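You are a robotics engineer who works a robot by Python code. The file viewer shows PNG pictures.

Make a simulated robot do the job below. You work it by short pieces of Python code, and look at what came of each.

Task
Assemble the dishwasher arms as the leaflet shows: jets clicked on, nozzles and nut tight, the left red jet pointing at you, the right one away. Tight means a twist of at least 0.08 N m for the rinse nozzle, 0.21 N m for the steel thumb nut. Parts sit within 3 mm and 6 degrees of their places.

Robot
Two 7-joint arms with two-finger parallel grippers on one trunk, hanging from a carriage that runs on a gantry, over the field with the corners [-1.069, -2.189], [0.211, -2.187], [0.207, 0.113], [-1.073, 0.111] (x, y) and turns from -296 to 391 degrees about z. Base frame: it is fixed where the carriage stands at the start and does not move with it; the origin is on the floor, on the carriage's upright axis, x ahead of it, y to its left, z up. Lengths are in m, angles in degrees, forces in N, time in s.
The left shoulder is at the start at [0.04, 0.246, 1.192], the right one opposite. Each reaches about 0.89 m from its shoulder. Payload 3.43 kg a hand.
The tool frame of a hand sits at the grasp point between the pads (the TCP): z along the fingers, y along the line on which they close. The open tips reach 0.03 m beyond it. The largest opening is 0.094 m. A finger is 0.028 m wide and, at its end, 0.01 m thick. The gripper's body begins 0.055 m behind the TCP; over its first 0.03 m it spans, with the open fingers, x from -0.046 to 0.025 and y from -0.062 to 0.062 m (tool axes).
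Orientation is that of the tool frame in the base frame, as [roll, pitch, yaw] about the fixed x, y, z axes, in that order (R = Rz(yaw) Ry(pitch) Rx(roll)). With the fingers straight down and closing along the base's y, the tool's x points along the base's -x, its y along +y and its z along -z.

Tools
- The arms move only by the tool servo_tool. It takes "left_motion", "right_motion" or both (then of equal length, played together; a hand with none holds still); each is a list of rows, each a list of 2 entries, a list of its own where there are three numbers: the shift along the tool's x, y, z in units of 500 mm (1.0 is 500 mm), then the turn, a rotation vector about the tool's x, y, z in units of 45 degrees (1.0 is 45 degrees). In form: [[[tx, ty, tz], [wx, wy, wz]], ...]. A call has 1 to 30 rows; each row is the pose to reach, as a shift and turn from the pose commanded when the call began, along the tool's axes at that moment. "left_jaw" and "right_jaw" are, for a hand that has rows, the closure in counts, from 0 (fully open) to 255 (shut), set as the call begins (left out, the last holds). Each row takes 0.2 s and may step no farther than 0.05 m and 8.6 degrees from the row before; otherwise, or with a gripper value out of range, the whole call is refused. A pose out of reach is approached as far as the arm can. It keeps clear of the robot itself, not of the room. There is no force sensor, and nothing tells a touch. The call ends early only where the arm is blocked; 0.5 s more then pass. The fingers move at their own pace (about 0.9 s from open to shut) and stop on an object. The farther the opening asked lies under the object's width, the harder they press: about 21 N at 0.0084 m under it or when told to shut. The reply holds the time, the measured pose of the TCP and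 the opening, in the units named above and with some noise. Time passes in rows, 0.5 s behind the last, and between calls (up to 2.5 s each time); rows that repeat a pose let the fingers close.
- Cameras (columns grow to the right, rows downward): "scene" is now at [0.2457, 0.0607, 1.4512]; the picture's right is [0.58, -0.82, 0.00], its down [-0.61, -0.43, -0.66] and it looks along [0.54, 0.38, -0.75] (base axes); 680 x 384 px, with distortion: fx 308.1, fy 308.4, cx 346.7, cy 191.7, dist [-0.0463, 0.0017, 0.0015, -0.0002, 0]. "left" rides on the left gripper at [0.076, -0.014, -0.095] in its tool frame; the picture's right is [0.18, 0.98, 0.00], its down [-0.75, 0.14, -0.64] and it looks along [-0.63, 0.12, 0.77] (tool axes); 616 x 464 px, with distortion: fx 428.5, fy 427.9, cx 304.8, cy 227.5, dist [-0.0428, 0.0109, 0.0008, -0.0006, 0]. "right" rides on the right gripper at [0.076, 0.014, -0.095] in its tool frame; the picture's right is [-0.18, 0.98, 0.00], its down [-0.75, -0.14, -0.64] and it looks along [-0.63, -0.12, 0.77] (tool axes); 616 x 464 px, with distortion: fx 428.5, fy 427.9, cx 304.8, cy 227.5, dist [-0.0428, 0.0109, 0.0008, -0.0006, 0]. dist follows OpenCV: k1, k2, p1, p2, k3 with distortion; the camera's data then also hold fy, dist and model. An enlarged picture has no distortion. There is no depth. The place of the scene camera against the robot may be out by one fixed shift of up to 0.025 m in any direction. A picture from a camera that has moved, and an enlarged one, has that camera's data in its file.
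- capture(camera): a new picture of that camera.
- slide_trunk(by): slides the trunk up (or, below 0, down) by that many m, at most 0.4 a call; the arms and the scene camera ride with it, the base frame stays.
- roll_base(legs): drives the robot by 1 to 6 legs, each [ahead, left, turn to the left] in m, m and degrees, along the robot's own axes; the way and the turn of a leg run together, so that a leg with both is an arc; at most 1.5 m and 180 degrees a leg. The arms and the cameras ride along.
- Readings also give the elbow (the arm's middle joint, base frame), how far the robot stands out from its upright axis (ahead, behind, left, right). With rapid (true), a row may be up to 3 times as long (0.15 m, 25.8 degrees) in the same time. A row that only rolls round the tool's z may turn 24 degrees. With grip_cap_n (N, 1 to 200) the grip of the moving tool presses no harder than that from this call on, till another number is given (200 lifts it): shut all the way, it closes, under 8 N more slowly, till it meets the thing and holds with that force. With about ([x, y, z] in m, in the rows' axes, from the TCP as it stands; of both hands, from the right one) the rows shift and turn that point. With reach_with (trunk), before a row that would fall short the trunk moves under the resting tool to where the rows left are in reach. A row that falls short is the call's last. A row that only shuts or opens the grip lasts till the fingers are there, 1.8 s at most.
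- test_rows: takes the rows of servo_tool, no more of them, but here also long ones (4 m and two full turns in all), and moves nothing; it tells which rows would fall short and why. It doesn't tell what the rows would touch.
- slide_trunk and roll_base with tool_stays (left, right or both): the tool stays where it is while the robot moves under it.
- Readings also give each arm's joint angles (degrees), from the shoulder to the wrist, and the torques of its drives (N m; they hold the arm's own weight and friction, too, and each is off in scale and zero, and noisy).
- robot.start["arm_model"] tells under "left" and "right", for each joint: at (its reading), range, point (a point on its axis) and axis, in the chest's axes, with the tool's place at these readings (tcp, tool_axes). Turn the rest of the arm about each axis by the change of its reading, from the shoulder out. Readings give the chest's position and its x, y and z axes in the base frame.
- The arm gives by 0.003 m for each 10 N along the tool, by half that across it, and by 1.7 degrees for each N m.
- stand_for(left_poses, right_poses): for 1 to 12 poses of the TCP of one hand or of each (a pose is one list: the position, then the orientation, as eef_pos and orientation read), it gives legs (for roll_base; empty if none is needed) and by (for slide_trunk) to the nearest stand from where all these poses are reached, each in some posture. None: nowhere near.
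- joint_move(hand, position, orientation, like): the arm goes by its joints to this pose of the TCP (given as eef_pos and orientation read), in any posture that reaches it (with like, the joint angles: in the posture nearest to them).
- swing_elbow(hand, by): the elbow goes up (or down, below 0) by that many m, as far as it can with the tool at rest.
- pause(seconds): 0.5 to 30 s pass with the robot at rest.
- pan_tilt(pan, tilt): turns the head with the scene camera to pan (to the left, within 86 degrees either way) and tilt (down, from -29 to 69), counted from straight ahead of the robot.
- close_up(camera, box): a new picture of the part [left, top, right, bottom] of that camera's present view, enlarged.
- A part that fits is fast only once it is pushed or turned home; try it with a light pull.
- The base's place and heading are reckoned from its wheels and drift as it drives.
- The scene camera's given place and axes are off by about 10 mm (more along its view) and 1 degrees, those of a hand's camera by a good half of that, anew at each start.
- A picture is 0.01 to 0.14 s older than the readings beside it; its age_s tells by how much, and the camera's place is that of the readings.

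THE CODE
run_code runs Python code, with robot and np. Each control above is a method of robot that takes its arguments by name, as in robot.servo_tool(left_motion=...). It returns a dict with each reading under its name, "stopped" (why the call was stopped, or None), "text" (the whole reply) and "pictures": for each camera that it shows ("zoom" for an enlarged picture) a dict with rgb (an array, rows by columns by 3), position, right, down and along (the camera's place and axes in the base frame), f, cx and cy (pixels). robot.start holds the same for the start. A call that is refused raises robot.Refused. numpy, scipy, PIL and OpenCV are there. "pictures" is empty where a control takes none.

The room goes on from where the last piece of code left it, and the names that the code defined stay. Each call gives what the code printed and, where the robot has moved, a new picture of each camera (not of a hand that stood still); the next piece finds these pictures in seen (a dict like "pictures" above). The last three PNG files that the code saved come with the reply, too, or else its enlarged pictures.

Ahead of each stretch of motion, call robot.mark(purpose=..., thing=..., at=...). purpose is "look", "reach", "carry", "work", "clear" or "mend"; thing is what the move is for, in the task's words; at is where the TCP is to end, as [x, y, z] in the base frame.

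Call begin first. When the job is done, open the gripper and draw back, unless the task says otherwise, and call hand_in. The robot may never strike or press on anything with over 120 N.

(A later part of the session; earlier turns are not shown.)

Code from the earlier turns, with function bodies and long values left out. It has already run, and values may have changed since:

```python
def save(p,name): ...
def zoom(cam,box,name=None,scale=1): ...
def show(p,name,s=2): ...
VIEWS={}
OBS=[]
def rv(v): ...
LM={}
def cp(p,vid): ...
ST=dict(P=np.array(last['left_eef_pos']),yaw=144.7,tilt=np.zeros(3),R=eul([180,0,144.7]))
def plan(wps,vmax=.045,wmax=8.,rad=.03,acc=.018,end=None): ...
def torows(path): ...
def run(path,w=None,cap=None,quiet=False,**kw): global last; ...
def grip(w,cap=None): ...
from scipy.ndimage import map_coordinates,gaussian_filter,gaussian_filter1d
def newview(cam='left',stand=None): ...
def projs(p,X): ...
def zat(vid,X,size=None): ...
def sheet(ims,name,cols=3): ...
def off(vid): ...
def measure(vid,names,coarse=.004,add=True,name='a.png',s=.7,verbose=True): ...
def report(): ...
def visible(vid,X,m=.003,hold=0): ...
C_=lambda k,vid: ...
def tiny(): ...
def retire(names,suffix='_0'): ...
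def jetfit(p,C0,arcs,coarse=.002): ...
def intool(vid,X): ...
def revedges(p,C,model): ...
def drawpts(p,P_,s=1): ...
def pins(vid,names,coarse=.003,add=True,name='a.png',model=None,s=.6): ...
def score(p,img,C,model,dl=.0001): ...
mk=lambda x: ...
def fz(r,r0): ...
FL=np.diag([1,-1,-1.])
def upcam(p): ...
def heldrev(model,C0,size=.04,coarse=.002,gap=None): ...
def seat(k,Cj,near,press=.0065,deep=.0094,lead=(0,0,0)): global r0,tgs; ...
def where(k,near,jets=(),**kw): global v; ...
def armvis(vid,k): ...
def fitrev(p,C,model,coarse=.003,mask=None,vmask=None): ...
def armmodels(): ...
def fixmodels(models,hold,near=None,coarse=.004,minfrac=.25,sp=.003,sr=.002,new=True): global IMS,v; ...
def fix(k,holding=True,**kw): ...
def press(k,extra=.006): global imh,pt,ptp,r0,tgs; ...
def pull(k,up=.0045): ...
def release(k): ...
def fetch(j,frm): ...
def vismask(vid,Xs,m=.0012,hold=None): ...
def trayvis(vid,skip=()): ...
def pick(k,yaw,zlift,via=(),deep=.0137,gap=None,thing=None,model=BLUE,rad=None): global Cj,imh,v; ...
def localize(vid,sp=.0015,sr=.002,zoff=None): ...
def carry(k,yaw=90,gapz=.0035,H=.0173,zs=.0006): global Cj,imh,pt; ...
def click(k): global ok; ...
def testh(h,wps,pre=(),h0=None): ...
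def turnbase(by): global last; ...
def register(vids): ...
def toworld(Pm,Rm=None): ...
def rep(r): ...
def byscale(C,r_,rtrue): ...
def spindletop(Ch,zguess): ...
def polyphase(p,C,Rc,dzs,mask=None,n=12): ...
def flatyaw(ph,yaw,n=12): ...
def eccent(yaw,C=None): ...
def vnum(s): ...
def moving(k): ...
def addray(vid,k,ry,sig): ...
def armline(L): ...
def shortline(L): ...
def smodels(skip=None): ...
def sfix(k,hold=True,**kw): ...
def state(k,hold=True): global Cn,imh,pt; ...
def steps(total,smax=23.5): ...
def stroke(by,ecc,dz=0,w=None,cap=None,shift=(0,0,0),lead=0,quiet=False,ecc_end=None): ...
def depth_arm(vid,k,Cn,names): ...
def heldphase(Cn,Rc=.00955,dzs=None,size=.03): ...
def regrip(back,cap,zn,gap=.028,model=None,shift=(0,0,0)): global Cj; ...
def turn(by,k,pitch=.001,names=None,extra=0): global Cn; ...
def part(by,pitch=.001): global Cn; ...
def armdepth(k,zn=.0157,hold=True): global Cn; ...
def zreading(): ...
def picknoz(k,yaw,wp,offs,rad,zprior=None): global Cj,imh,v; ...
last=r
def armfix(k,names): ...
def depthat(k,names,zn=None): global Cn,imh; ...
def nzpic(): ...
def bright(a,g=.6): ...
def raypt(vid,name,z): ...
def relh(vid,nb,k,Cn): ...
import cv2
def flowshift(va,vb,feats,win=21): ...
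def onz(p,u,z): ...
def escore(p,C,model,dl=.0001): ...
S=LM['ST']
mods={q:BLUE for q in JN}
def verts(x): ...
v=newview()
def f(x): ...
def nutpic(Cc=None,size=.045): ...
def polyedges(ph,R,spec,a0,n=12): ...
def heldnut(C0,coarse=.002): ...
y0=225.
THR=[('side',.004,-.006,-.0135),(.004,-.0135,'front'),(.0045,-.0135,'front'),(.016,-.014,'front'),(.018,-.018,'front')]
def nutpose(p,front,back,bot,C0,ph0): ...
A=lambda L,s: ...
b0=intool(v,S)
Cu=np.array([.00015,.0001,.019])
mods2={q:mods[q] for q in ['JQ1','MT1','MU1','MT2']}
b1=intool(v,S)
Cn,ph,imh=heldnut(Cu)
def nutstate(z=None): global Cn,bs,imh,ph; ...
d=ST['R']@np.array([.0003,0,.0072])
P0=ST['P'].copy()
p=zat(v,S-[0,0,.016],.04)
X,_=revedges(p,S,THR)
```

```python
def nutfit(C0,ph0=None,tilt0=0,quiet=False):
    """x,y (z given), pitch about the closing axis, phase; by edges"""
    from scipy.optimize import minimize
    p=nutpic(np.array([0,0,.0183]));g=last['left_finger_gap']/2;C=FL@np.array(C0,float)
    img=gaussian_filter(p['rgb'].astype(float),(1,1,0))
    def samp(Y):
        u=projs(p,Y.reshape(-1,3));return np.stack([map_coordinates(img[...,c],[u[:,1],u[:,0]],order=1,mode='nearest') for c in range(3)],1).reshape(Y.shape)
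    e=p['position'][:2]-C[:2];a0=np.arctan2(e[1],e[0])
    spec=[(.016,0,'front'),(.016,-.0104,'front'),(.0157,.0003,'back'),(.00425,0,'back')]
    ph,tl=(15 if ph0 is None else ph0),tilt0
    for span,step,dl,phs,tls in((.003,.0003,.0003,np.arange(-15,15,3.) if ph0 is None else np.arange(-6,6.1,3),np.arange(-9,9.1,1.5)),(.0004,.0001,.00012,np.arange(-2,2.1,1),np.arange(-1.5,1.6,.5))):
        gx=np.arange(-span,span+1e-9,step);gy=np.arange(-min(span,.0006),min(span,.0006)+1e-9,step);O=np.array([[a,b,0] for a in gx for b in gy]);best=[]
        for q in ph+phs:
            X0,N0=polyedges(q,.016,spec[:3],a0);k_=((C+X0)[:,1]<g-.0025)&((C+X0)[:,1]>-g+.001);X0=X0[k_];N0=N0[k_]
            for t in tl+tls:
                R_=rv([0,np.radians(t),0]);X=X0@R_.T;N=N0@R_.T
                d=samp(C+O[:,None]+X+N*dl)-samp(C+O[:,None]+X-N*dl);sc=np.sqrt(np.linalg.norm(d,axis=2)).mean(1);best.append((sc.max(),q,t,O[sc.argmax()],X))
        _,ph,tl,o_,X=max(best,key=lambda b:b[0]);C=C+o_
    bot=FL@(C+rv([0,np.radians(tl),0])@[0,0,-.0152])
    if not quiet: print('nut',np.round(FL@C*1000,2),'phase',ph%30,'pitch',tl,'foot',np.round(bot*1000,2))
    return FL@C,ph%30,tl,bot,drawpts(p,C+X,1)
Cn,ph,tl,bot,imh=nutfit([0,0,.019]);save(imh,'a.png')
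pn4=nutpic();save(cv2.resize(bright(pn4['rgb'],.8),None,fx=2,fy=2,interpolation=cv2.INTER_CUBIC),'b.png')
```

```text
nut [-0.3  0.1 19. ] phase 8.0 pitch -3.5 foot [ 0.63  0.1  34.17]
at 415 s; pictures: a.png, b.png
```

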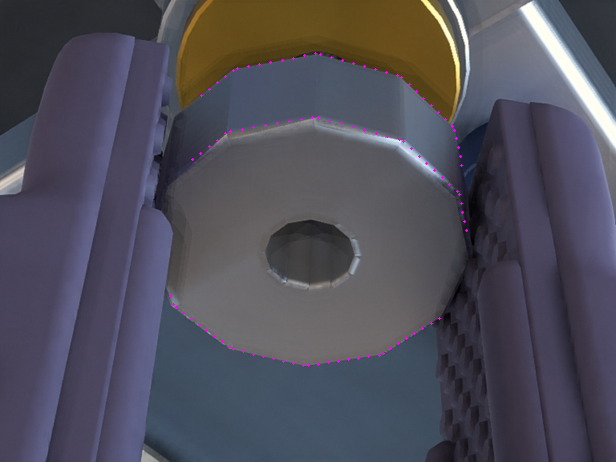

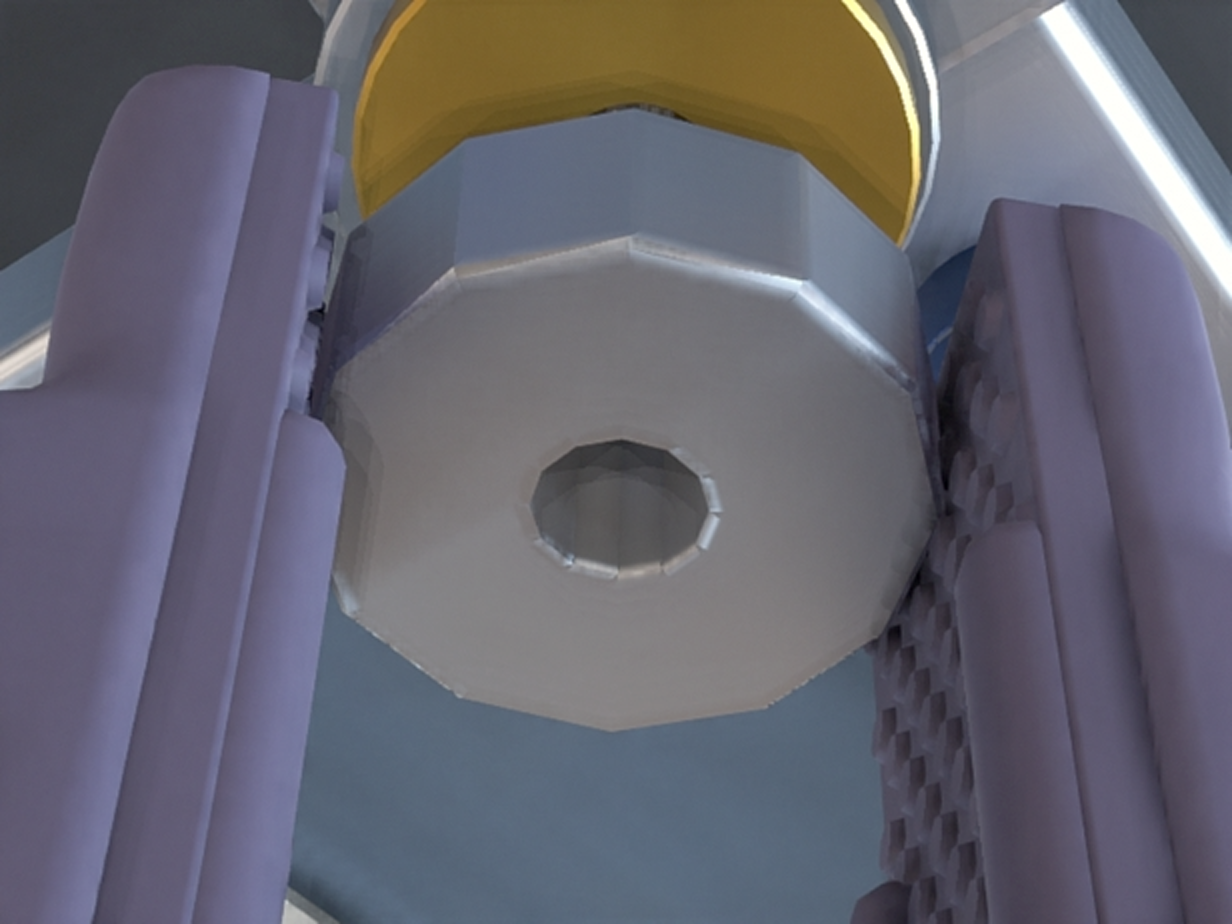

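```python
def nutstate(z=None,ph0=None):
    global Cn,ph,imh,bs,tl,bot
    import io,contextlib
    Cn,ph,tl,bot,imh=nutfit([0,0,z or Cu[2]],ph0)
    with contextlib.redirect_stdout(io.StringIO()): fixmodels(mods2,(Cn[0],Cn[2],Cn[2]+.011,.016),near=S,minfrac=.5)
    bs=intool(v,S)+[.0007,.00075,0];print('spindle in tool',np.round(bs*1000,2),'depth %.2f'%((Cn[2]+.0152-bs[2])*1000),'z readings',np.round(zreading()*1000,1),[o_[1] for o_ in OBS if o_[0]==v])
d=ST['R']@np.array([.0003,0,.0021]);P0=ST['P'].copy()
robot.mark(purpose='carry',thing='steel thumb nut',at=[float(a) for a in P0+d])
r=run([(P0+d*[1,1,.5],y0),(P0+d,y0)])
nutstate();save(imh,'a.png')
```

```text
t 415.7 cmd [0.7314 0.6441 0.9868] 225.0 err mm [0.2 0.8 2.3] deg [ 0.4 -0.1  0.2] gap 0.031 q [ 36. 126. -66.  93. -65.  27. 149.] tq7 -0.02 
nut [-0.3  0.1 19. ] phase 7.0 pitch -3.5 foot [ 0.63  0.1  34.17]
spindle in tool [ 0.73  0.43 32.6 ] depth 1.60 z readings [2.8 1.5] ['JQ1', 'MT1', 'MU1', 'MT2']
at 416 s; pictures: scene, a.png
```

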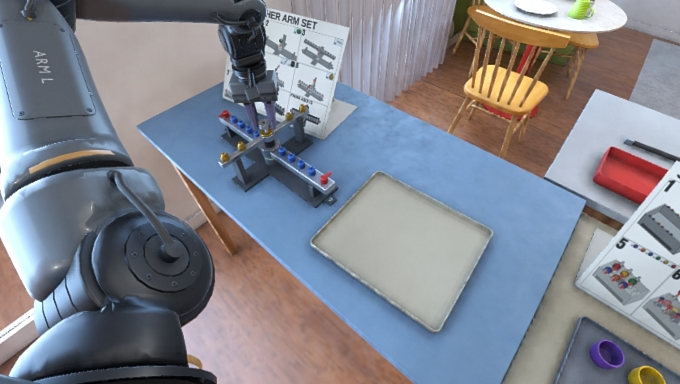

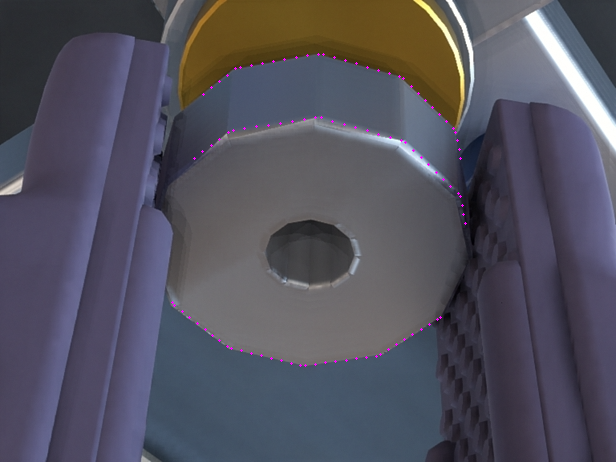

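```python
d=ST['R']@np.array([.0007,.0002,.0035]);P0=ST['P'].copy()
r=run([(P0+d*[.6,.6,.3],y0),(P0+d*[1,1,.7],y0),(P0+d,y0)])
nutstate();save(imh,'a.png')
```

```text
t 416.5 cmd [0.7307 0.6437 0.9833] 225.0 err mm [0.5 2.7 2.5] deg [ 0.6 -0.3  0.3] gap 0.031 q [ 37. 126. -67.  94. -64.  26. 149.] tq7 -0.11 
nut [-0.3  0.1 19. ] phase 8.0 pitch -3.5 foot [ 0.63  0.1  34.17]
spindle in tool [ 0.43 -0.21 29.42] depth 4.78 z readings [3.6 1.7] ['JQ1', 'MT1', 'MU1', 'MT2']
at 417 s; pictures: scene, left, a.png
```

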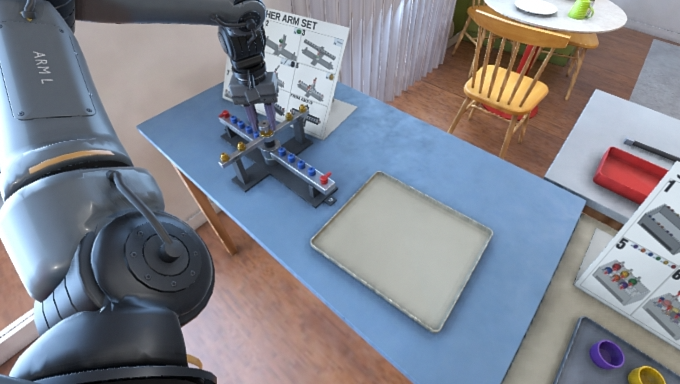

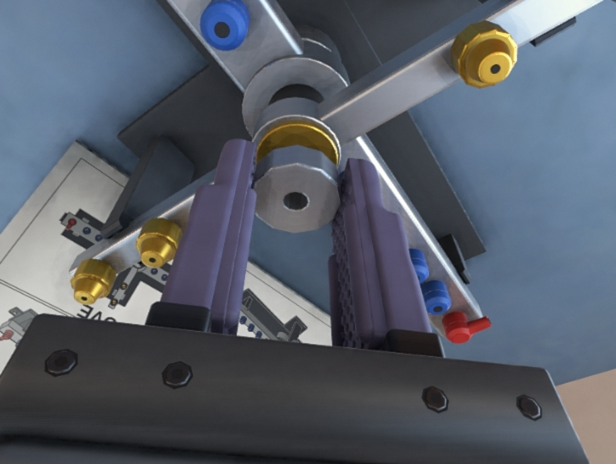

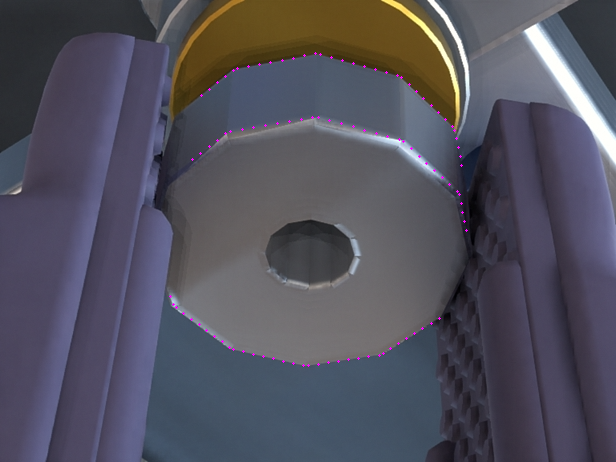

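```python
d=ST['R']@np.array([.0002,-.0001,.0032]);P0=ST['P'].copy()
r=run([(P0+d*[.6,.6,.35],y0),(P0+d*[1,1,.7],y0),(P0+d,y0)])
nutstate();save(imh,'a.png')
```

```text
t 417.3 cmd [0.7307 0.6435 0.9801] 225.0 err mm [1.3 1.5 3.1] deg [ 0.6 -0.3  0.3] gap 0.0308 q [ 37. 126. -67.  94. -64.  26. 149.] tq7 -0.11 
nut [-0.3  0.1 19. ] phase 7.0 pitch -2.5 foot [ 0.36  0.1  34.19]
spindle in tool [ 0.42  0.01 26.37] depth 7.83 z readings [1.7 2.3] ['JQ1', 'MT1', 'MU1', 'MT2']
at 417 s; pictures: scene, left, a.png
```

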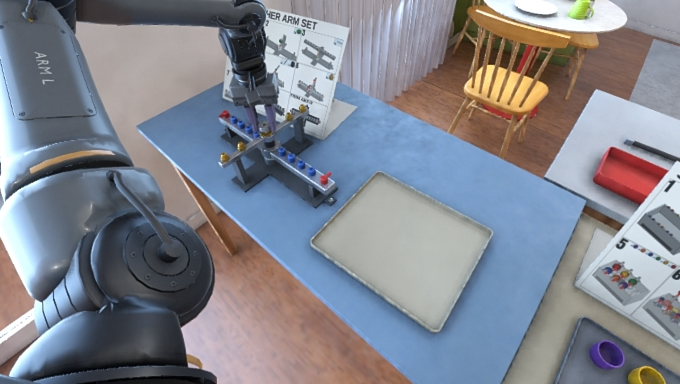

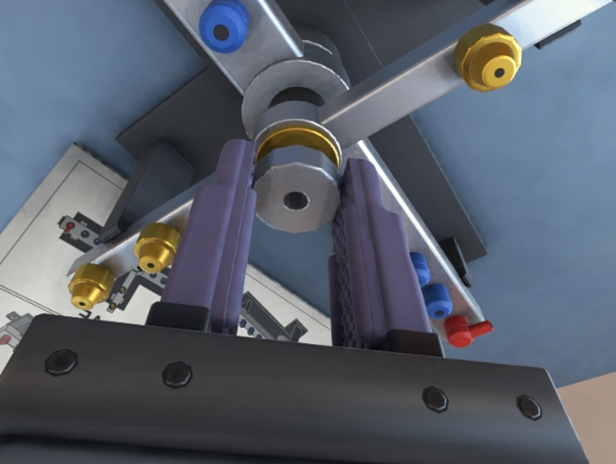

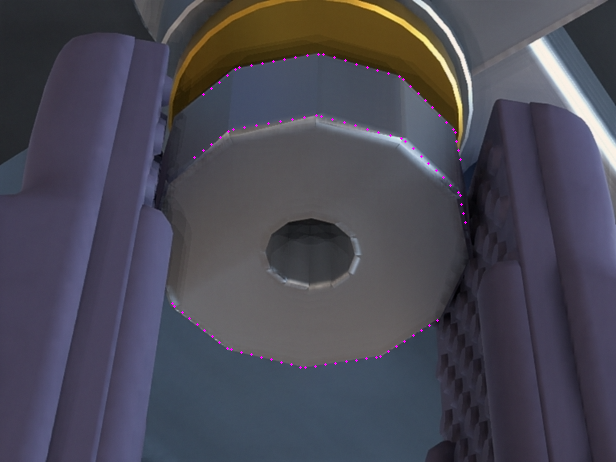

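```python
d=ST['R']@np.array([.0001,0,.0023]);P0=ST['P'].copy()
r=run([(P0+d*[.6,.6,.5],y0),(P0+d,y0)])
nutstate();save(imh,'a.png')
```

```text
t 417.9 cmd [0.7306 0.6434 0.9778] 225.0 err mm [1.4 1.6 5.4] deg [ 0.6 -0.3  0.3] gap 0.031 q [ 37. 126. -67.  94. -64.  26. 149.] tq7 -0.15 
nut [-0.  0. 19.] phase 7.0 pitch 0.0 foot [-0.   0.  34.2]
spindle in tool [ 0.38  0.12 25.71] depth 8.49 z readings [3.9 4.6] ['JQ1', 'MT1', 'MU1', 'MT2']
at 418 s; pictures: scene, a.png
```

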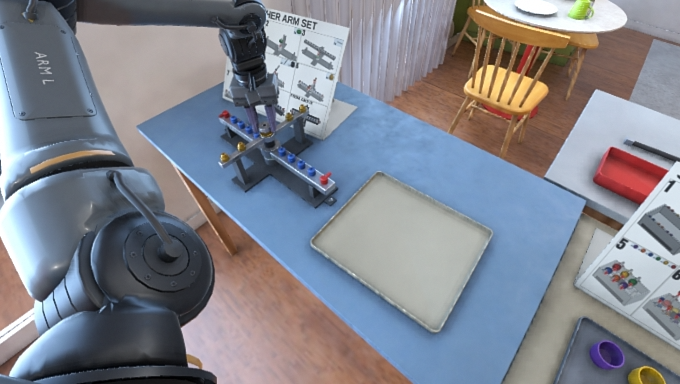

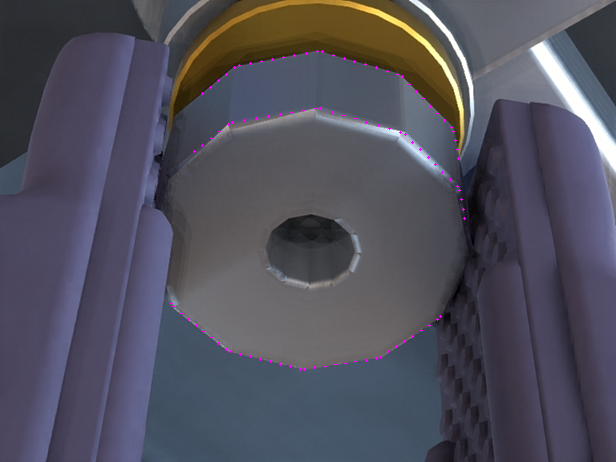

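```python
robot.mark(purpose='work',thing='steel thumb nut',at=[float(a) for a in ST['P']-[0,0,.004]])
r=stroke(-360,np.zeros(3),dz=-.0005)
nutstate();save(imh,'a.png')
```

```text
t 421.7 cmd [0.7306 0.6434 0.9773] -135.0 err mm [1.2 2.3 3.4] deg [ 0.1 -0.1  0.1] gap 0.0309 q [ -30.  143.  -81.   98.   30.   37. -164.] tq7 -0.07 
nut [-0.1  0.1 19. ] phase 8.0 pitch 0.5 foot [-0.23  0.1  34.2 ]
spindle in tool [ 0.35  0.08 24.2 ] depth 10.00 z readings [3.7 2.6] ['JQ1', 'MT1', 'MU1', 'MT2']
at 422 s; pictures: scene, a.png
```

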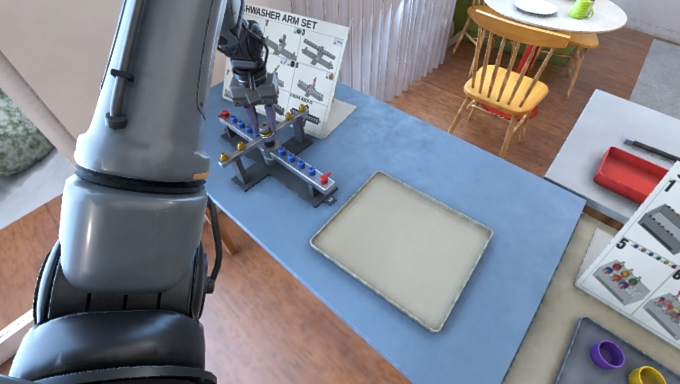

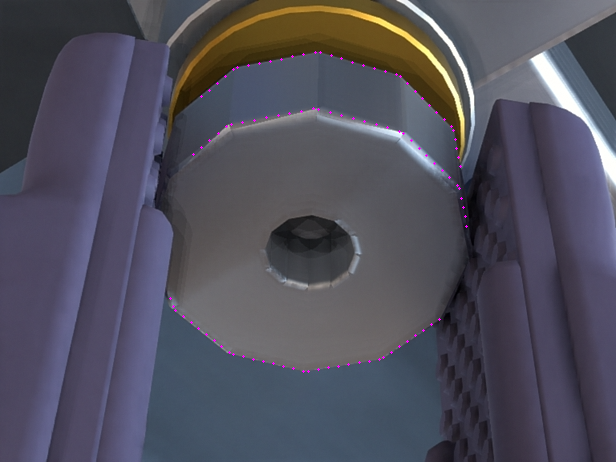

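```python
def nutregrip(back,zn,shift=(0,0,0),gap=.042):
    global Cu
    import io,contextlib
    run([(ST['P'],ST['yaw'])],gap,quiet=True)
    stroke(back,np.zeros(2),shift=shift,quiet=True)
    C,ph,_=heldnut([0,0,zn],coarse=.004)
    with contextlib.redirect_stdout(io.StringIO()): fixmodels(mods2,(C[0],C[2],C[2]+.011,.016),near=S,minfrac=.5)
    b=intool(v,S)+[.0003,.0007,0];print('spindle',np.round(b*1000,2))
    assert np.abs(b[:2]).max()<.0035 and np.abs(C[:2]).max()<.0035
    dx=b[0]*.7 if abs(b[0])>.0006 else 0
    run([(ST['P']+ST['R']@[dx,C[1]*.8,0],ST['yaw'])]*3,w=0)
    C,ph,im=heldnut([0,0,zn],coarse=.004)
    with contextlib.redirect_stdout(io.StringIO()): fixmodels(mods2,(C[0],C[2],C[2]+.011,.016),near=S,minfrac=.5)
    b=intool(v,S)+[.0003,.0007,0];Cu=np.array([b[0],0,zn+(C[0]-b[0])/.74]);print('spindle',np.round(b*1000,2),'Cu',np.round(Cu*1000,2),'depth %.2f'%((Cu[2]+.0152-b[2])*1000));return im
i0=nutregrip(360,.0185,shift=(0,0,.0003))
r=stroke(-360,Cu*[1,0,0],dz=-.00125)
nutstate();sheet([i0,imh],'a.png')
```

```text
nut [-1.   -0.38 18.5 ] phase 7.0
spindle [-0.96 -0.25 23.79]
t 427.5 cmd [0.7313 0.6437 0.9776] 225.0 err mm [-0.4  0.7  2.2] deg [0.1 0.1 0.2] gap 0.0309 q [ 38. 125. -67.  93. -66.  25. 148.] tq7 0.01 
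nut [-0.4   0.16 18.5 ] phase 7.5
spindle [-0.27  0.03 23.46] Cu [-0.27  0.   18.32] depth 10.06
t 431.3 cmd [0.7313 0.6437 0.9763] -135.0 err mm [-0.9  1.1  2.2] deg [-0.1  0.1 -0.2] gap 0.0309 q [ -30.  143.  -80.   98.   30.   37. -164.] tq7 -0.12 
nut [-0.3   0.1  18.32] phase 6.0 pitch 1.0 foot [-0.57  0.1  33.52]
spindle in tool [ 0.1   0.09 22.24] depth 11.28 z readings [2.1 1.4] ['JQ1', 'MT1', 'MU1', 'MT2']
at 431 s; pictures: scene, a.png
```

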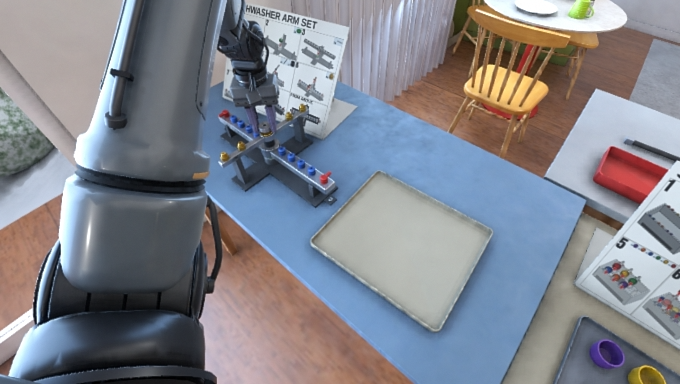

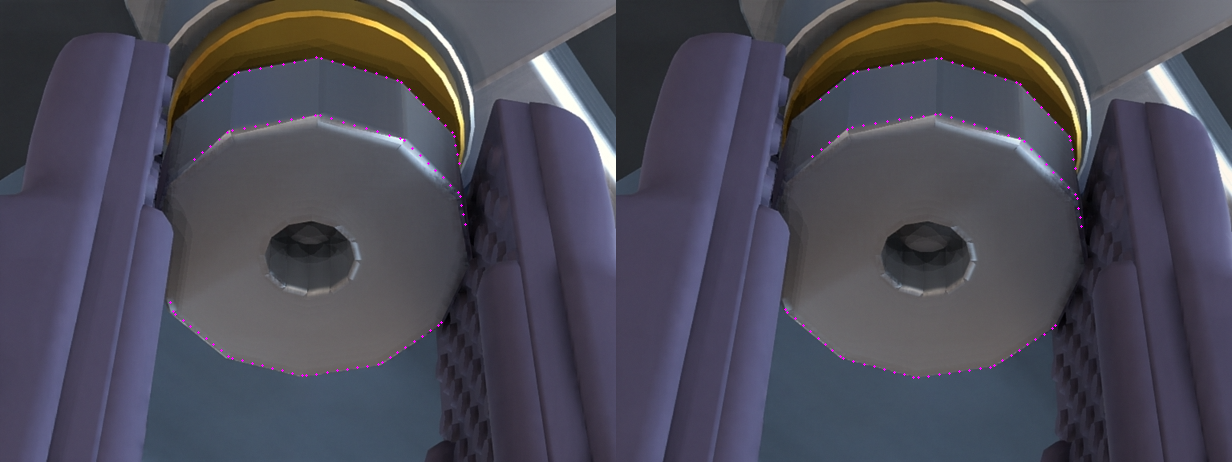

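```python
i0=nutregrip(360,.0183,shift=(0,0,.0002))
r=stroke(-360,Cu*[1,0,0],dz=-.00125)
nutstate();sheet([i0,imh],'a.png')
```

```text
nut [-0.92 -1.52 18.3 ] phase 6.0
spindle [-0.93 -1.39 22.54]
t 437.3 cmd [0.7326 0.6433 0.9765] 225.0 err mm [-2.2  2.9  2.5] deg [0.2 0.1 0.1] gap 0.0312 q [ 38. 125. -67.  93. -65.  26. 148.] tq7 -0.04 
nut [ 0.58  0.16 18.3 ] phase 7.5
spindle [ 0.58  0.07 22.26] Cu [ 0.58  0.   18.29] depth 11.24
t 441.1 cmd [0.7326 0.6433 0.9753] -135.0 err mm [-0.8  1.5  1.9] deg [ 0.1 -0.1 -0.3] gap 0.0311 q [ -30.  143.  -80.   98.   30.   37. -164.] tq7 -0.07 
nut [ 0.5   0.1  18.29] phase 6.0 pitch 0.5 foot [ 0.37  0.1  33.49]
spindle in tool [ 2.6   2.11 20.4 ] depth 13.09 z readings [3.9 1.1] ['JQ1', 'MT1', 'MU1']
at 441 s; pictures: scene, a.png
```

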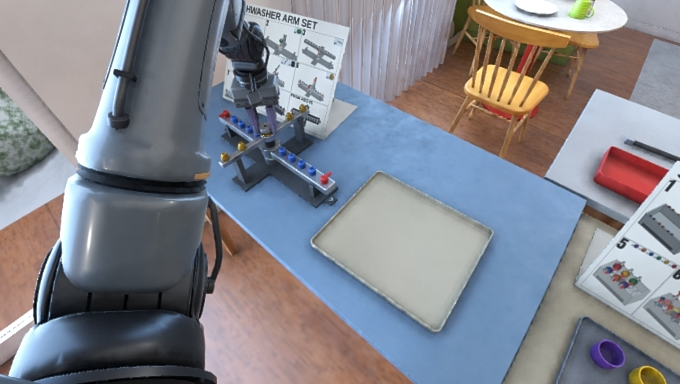

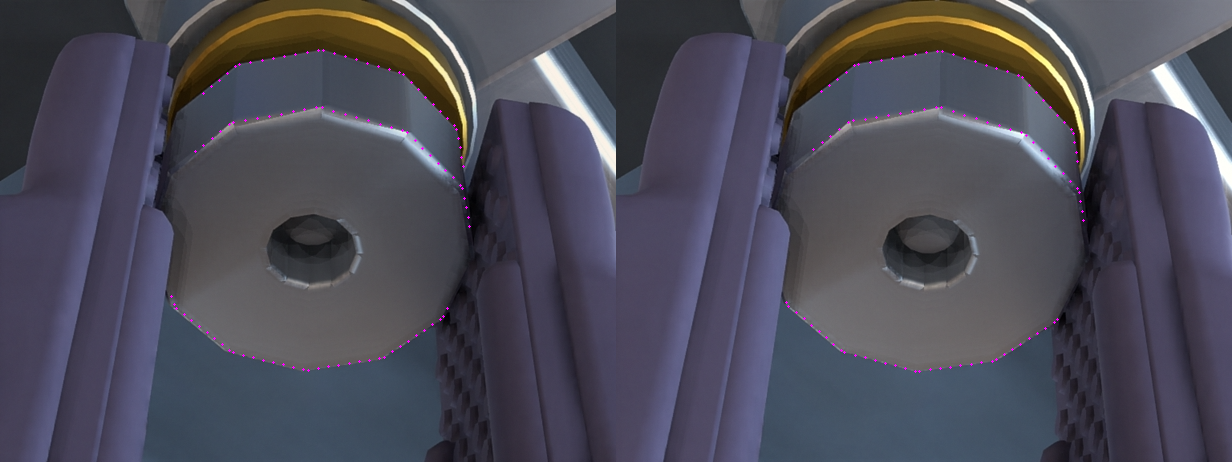

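```python
def nutregrip2(back,zn,shift=(0,0,0),gap=.042):
    global Cu
    run([(ST['P'],ST['yaw'])],gap,quiet=True)
    stroke(back,np.zeros(2),shift=shift,quiet=True)
    C,ph,_=heldnut([0,0,zn],coarse=.004);assert np.abs(C[:2]).max()<.0035
    dx=C[0]*.6 if abs(C[0])>.0007 else 0
    run([(ST['P']+ST['R']@[dx,C[1]*.6,0],ST['yaw'])]*3,w=0)
    Cu,ph,im=heldnut([0,0,zn],coarse=.004);return im
i0=nutregrip2(360,.0183,shift=(0,0,.0002))
r=stroke(-315,Cu*[.7,0,0],dz=-.0008)
nutstate();sheet([i0,imh],'a.png')
```

```text
nut [ 0.34  1.28 18.3 ] phase 6.5
t 447.1 cmd [0.7321 0.6438 0.9755] 225.0 err mm [0.5 1.7 1.7] deg [0.6 0.1 0.3] gap 0.0308 q [ 38. 125. -67.  93. -66.  25. 148.] tq7 0.02 
nut [ 0.72  0.16 18.3 ] phase 6.0
t 450.6 cmd [0.7317 0.644  0.9747] -90.0 err mm [-0.7  1.8  2.1] deg [ 0.1 -0.  -0.3] gap 0.0306 q [ -21.  142.  -77.   99.   16.   39. -126.] tq7 -0.14 
nut [ 0.6  0.1 18.3] phase 5.0 pitch 0.5 foot [ 0.47  0.1  33.5 ]
spindle in tool [ 1.67 -0.3  19.9 ] depth 13.60 z readings [1.4 1.3] ['JQ1', 'MT1', 'MU1']
at 451 s; pictures: scene, left, a.png
```

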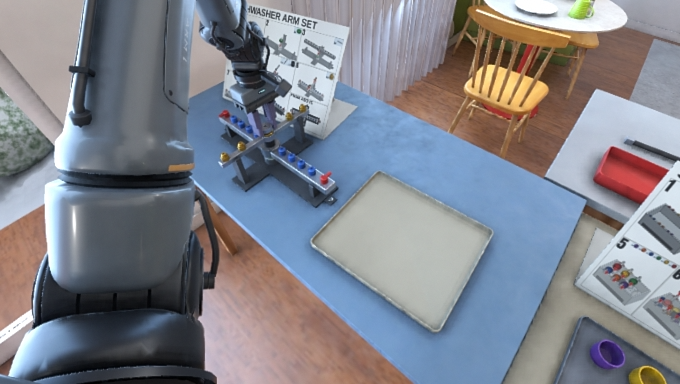

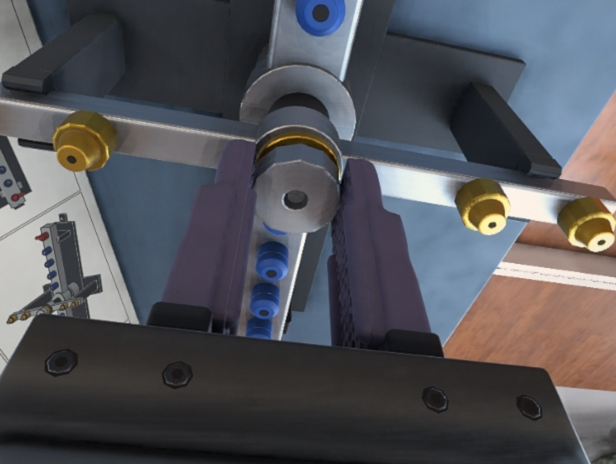

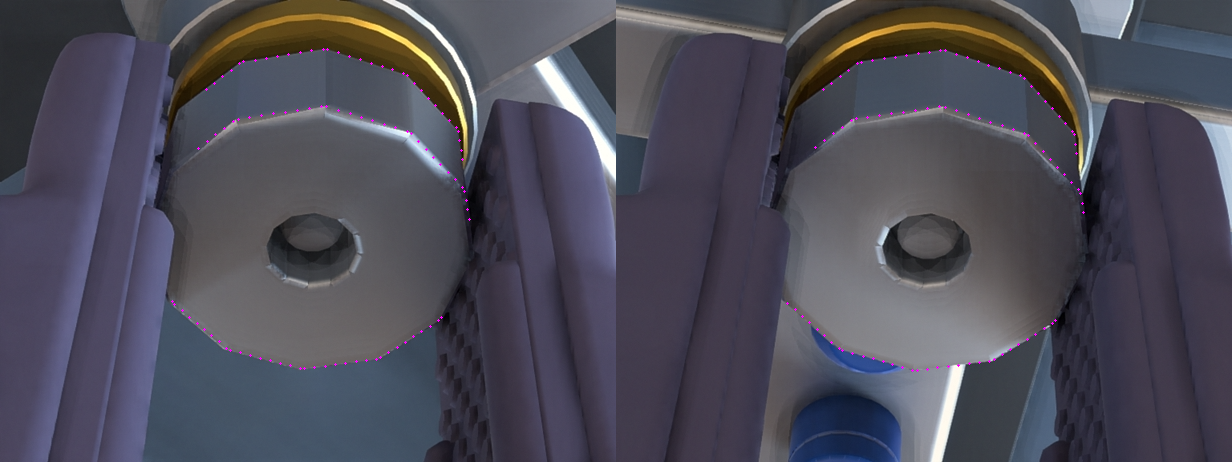

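```python
r=stroke(-55,Cu*[.7,0,0],dz=-.0001)
nutstate();save(imh,'a.png')
```

```text
t 451.8 cmd [0.7321 0.6438 0.9746] -145.0 err mm [-1.1  1.   2. ] deg [-0.  -0.1  0.3] gap 0.0306 q [ -31.  143.  -80.   98.   32.   36. -172.] tq7 -0.26 
nut [ 0.6  0.1 18.3] phase 5.0 pitch 0.5 foot [ 0.47  0.1  33.5 ]
spindle in tool [ 0.76  0.44 20.32] depth 13.18 z readings [1.1 1.2] ['JQ1', 'MU1']
at 452 s; pictures: scene, left, a.png
```

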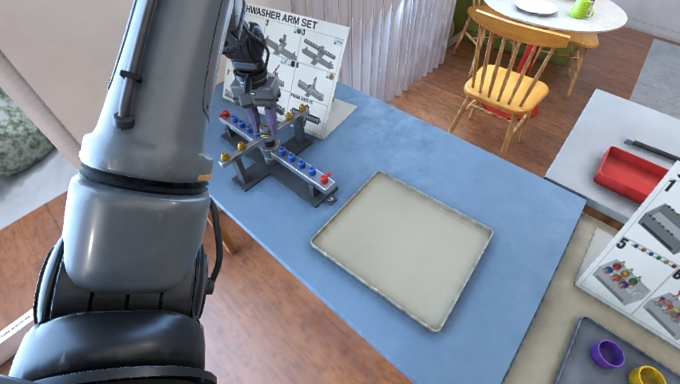

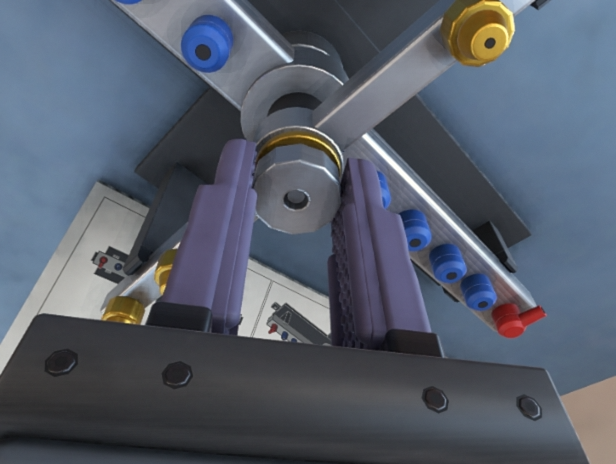

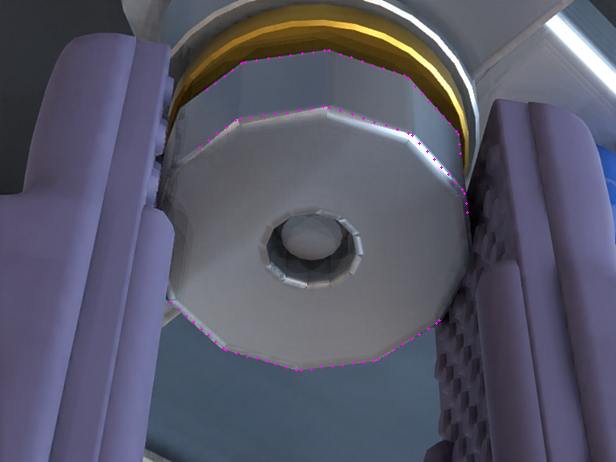

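```python
i0=nutregrip2(120,.0183)
r=stroke(-35,Cu*[.7,0,0],dz=-.0001)
Cn,ph,imh=heldnut(Cu,coarse=.004);sheet([i0,imh],'a.png')
```

```text
nut [-0.7   0.44 18.3 ] phase 4.5
t 455.7 cmd [0.7316 0.6437 0.9746] -25.0 err mm [-1.5  1.9  3.8] deg [ 0.3 -0.1  0.3] gap 0.0313 q [ -8. 139. -73. 100.  -4.  39. -71.] tq7 0.01 
nut [-0.02 -0.08 18.3 ] phase 4.5
t 456.7 cmd [0.7316 0.6437 0.9745] -60.0 err mm [-1.3  1.8  3.9] deg [-0.  -0.1  0.6] gap 0.0292 q [ -15.  141.  -76.   99.    8.   39. -100.] tq7 -0.37 
nut [-0.2  -0.08 18.3 ] phase 22.0
at 457 s; pictures: scene, left, a.png
```

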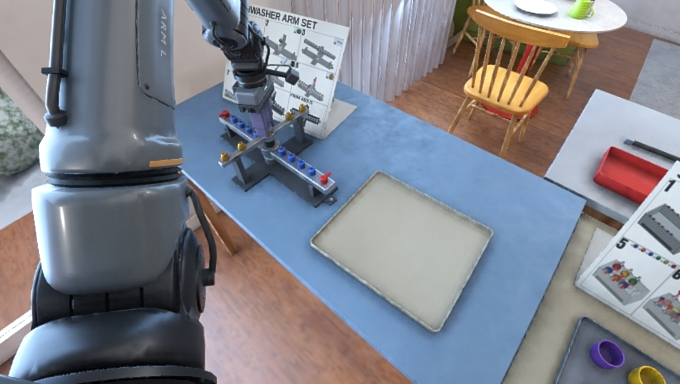

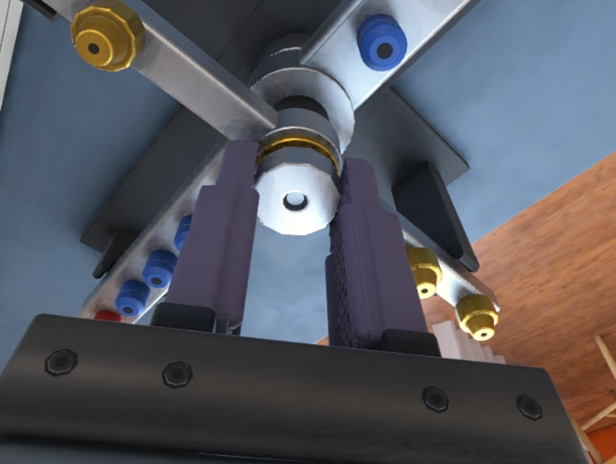

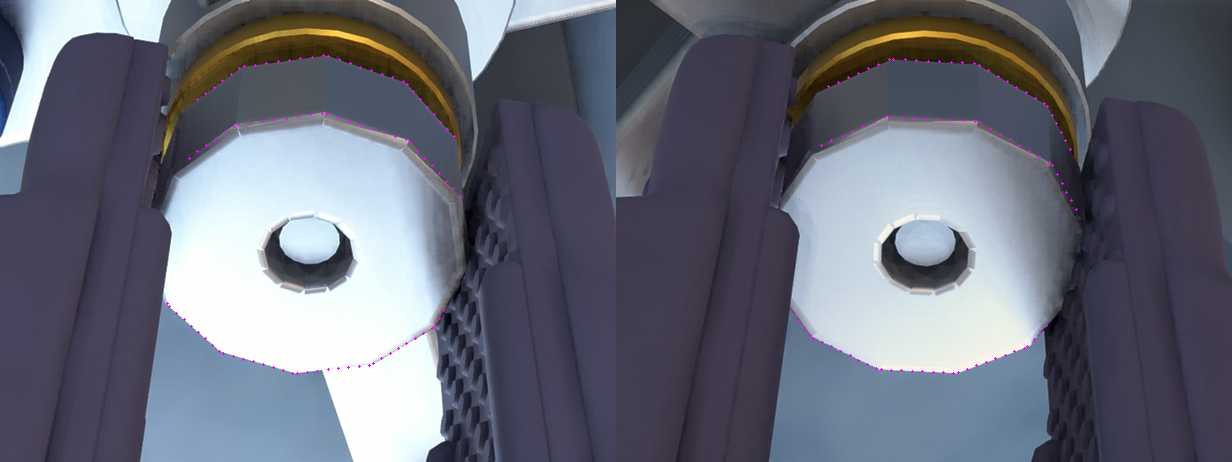

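```python
P=ST['P'].copy();tg=np.array([P[0],P[1],1.09])
path=plan([(tg,ST['yaw'])],acc=.012)
t=robot.test_rows(left_motion=torows(path))['text'];print(t);assert 'every row' in t
robot.mark(purpose='clear',thing='steel thumb nut',at=[float(a) for a in tg])
grip(.05)
r=run(path,w=.094)
v=newview();show(VIEWS[v]['full'],'a.png',1.6)
save(cv2.resize(zoom('scene',[205,85,345,205])['rgb'],None,fx=1.6,fy=1.6,interpolation=cv2.INTER_CUBIC),'b.png')
```

```text
every row is in reach
t 457.4 cmd [0.7316 0.6437 0.9745] -60.0 err mm [-1.3  1.8  3.9] deg [-0.  -0.1 -0.1] gap 0.0502 q [ -15.  141.  -76.   99.    8.   39. -100.] tq7 -0.06 
t 459.1 cmd [0.7316 0.6437 1.09  ] -60.0 err mm [-1.2  2.3  1.8] deg [ 0.4  0.  -0. ] gap 0.0935 q [   7.  147.  -66.   96.  -32.   50. -122.] tq7 0.02
at 459 s; pictures: scene, left, a.png, b.png
```

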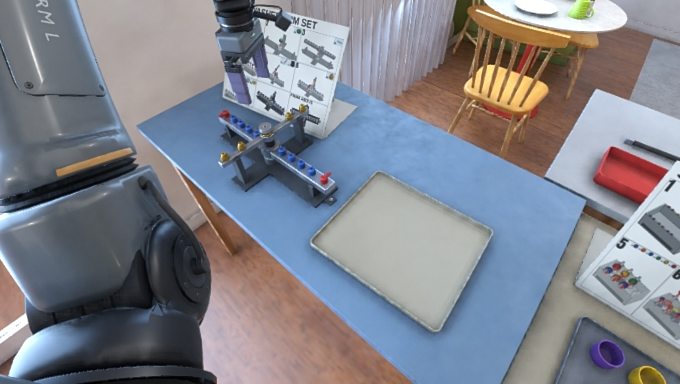

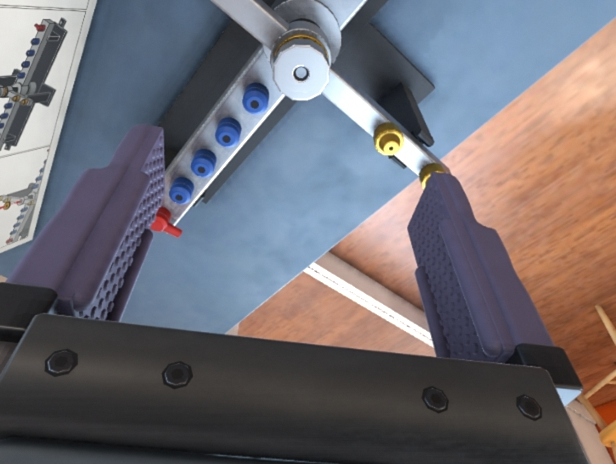

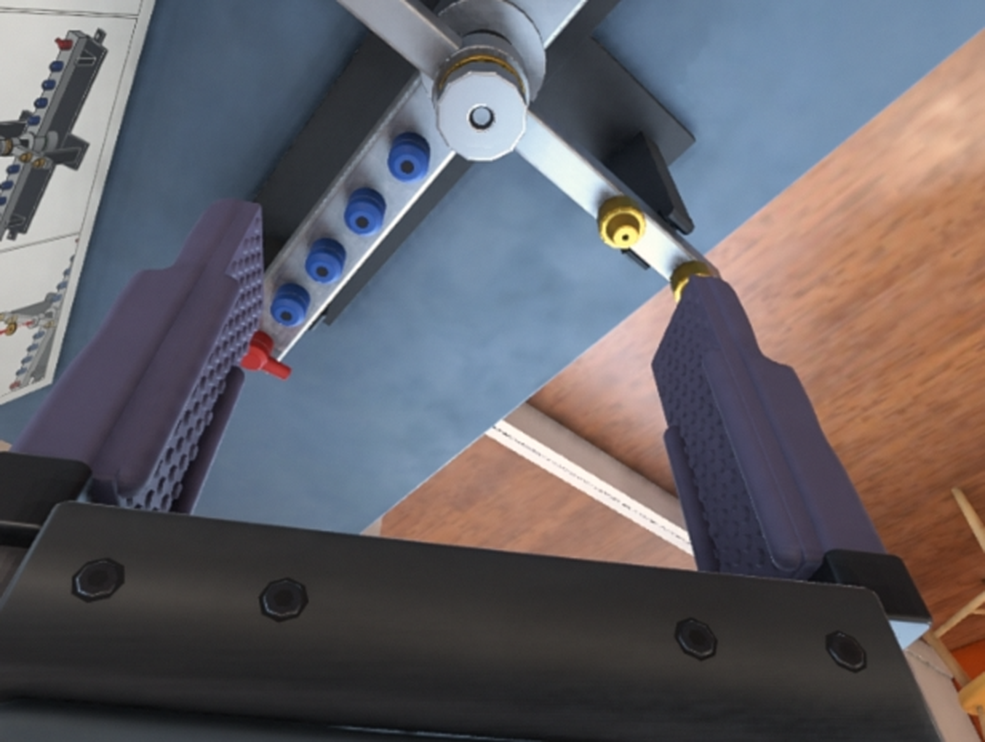

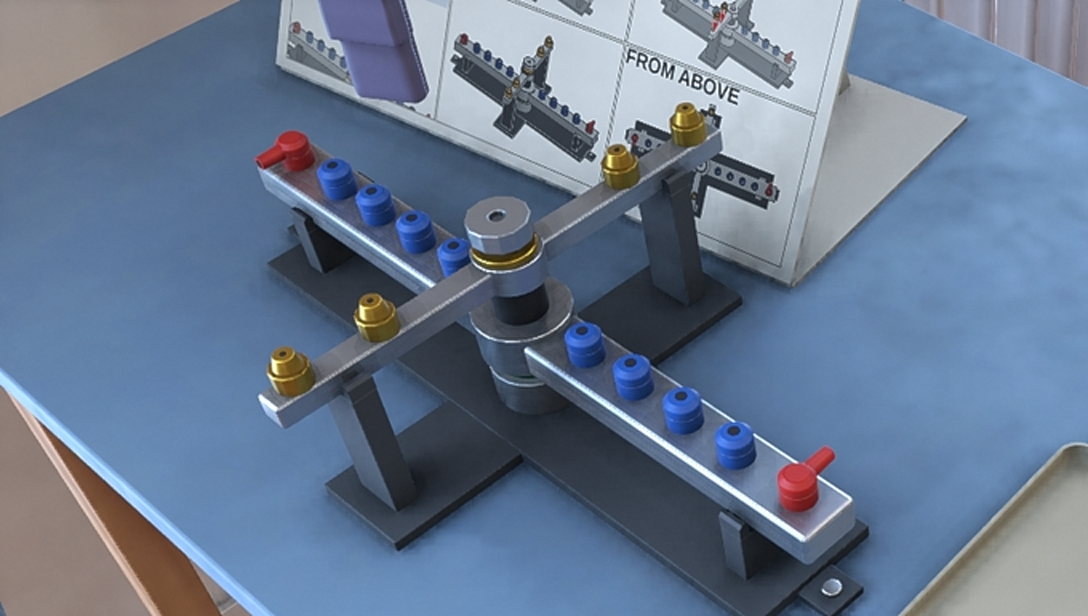

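```python
vs=newview('scene')
ims=[zat(vs,X,.03) for X in ((LM['U1']+LM['U2'])/2,S-[0,0,.02],(LM['T1']+LM['T2'])/2)]
a=[zoom('scene',b)['rgb'] for b in ([212,138,252,168],[248,118,288,156],[278,100,318,130])]
print([x.shape for x in a])
sheet([cv2.resize(x,(680,384)) if x.shape[:2]!=(384,680) else x for x in a]+[zoom('scene',[220,62,333,126])['rgb']],'a.png',2)
save(zat(v,S-[0,0,.005],.07)['rgb'],'b.png')
save(zoom('left',[0,0,200,260])['rgb'],'c.png')
```

```text
[(385, 680, 3), (385, 680, 3), (385, 680, 3)]
at 459 s; pictures: a.png, b.png, c.png
```

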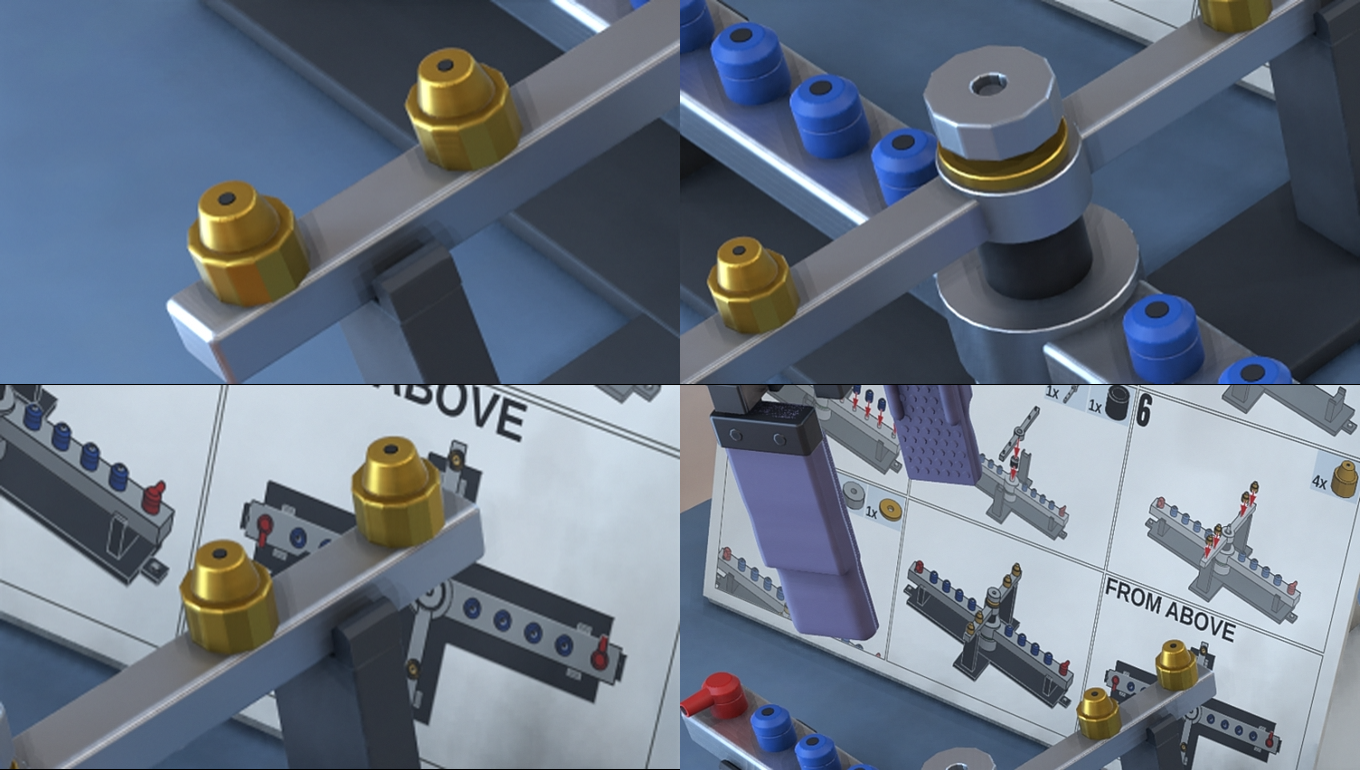

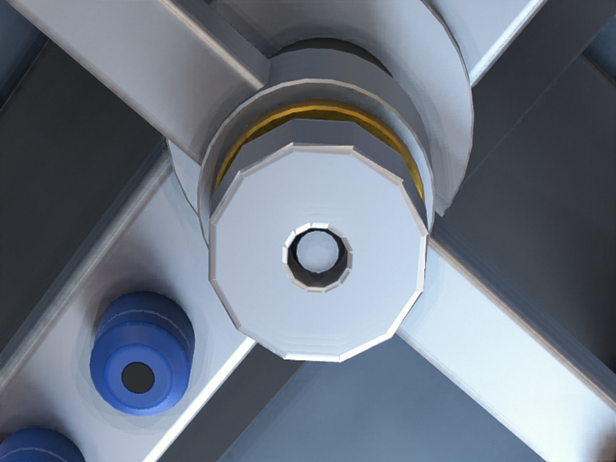

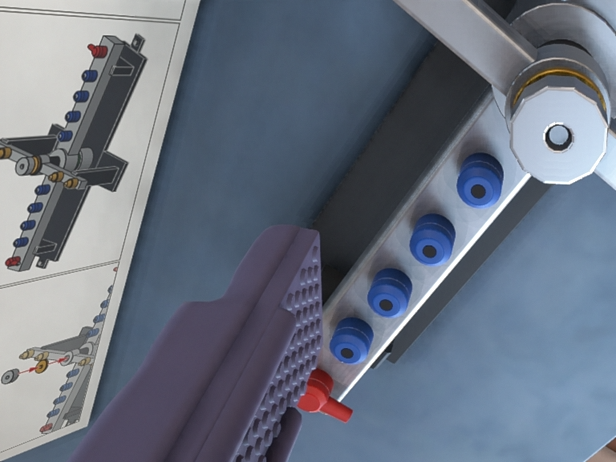

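```python
a=[zoom('left',[0,50,70,130])['rgb'],zoom('left',[0,165,70,225])['rgb']]
sheet(a,'a.png',2)
zl=cp(zoom('left',[130,180,230,255]),v)
zr_=cp(zoom('scene',[305,164,345,194]),vs);zl_=cp(zoom('scene',[206,101,246,131]),vs)
print([k_ for k_ in LM if k_.startswith('J')],LM.get('JP5'),LM.get('JQ5'))
def ray(p,C,ang,z,L=.03):
    return np.array([C*[1,1,0]+[0,0,z]+t*np.array([np.cos(np.radians(ang)),np.sin(np.radians(ang)),0]) for t in np.linspace(0,L,40)])
u=LM['JP4']-LM['JQ4'];base=np.degrees(np.arctan2(u[1],u[0]))-90;print('arm normal',base)
save(zl['rgb'],'b.png');sheet([zl_['rgb'],zr_['rgb']],'c.png',2)
```

```text
['JP5', 'JQ5', 'JP4', 'JP3', 'JP2', 'JP1', 'JQ1', 'JQ2', 'JQ3', 'JQ4'] [0.7296 0.8389 0.9134] [0.7303 0.4489 0.9134]
arm normal 0.42306523376745986
at 459 s; pictures: a.png, b.png, c.png
```

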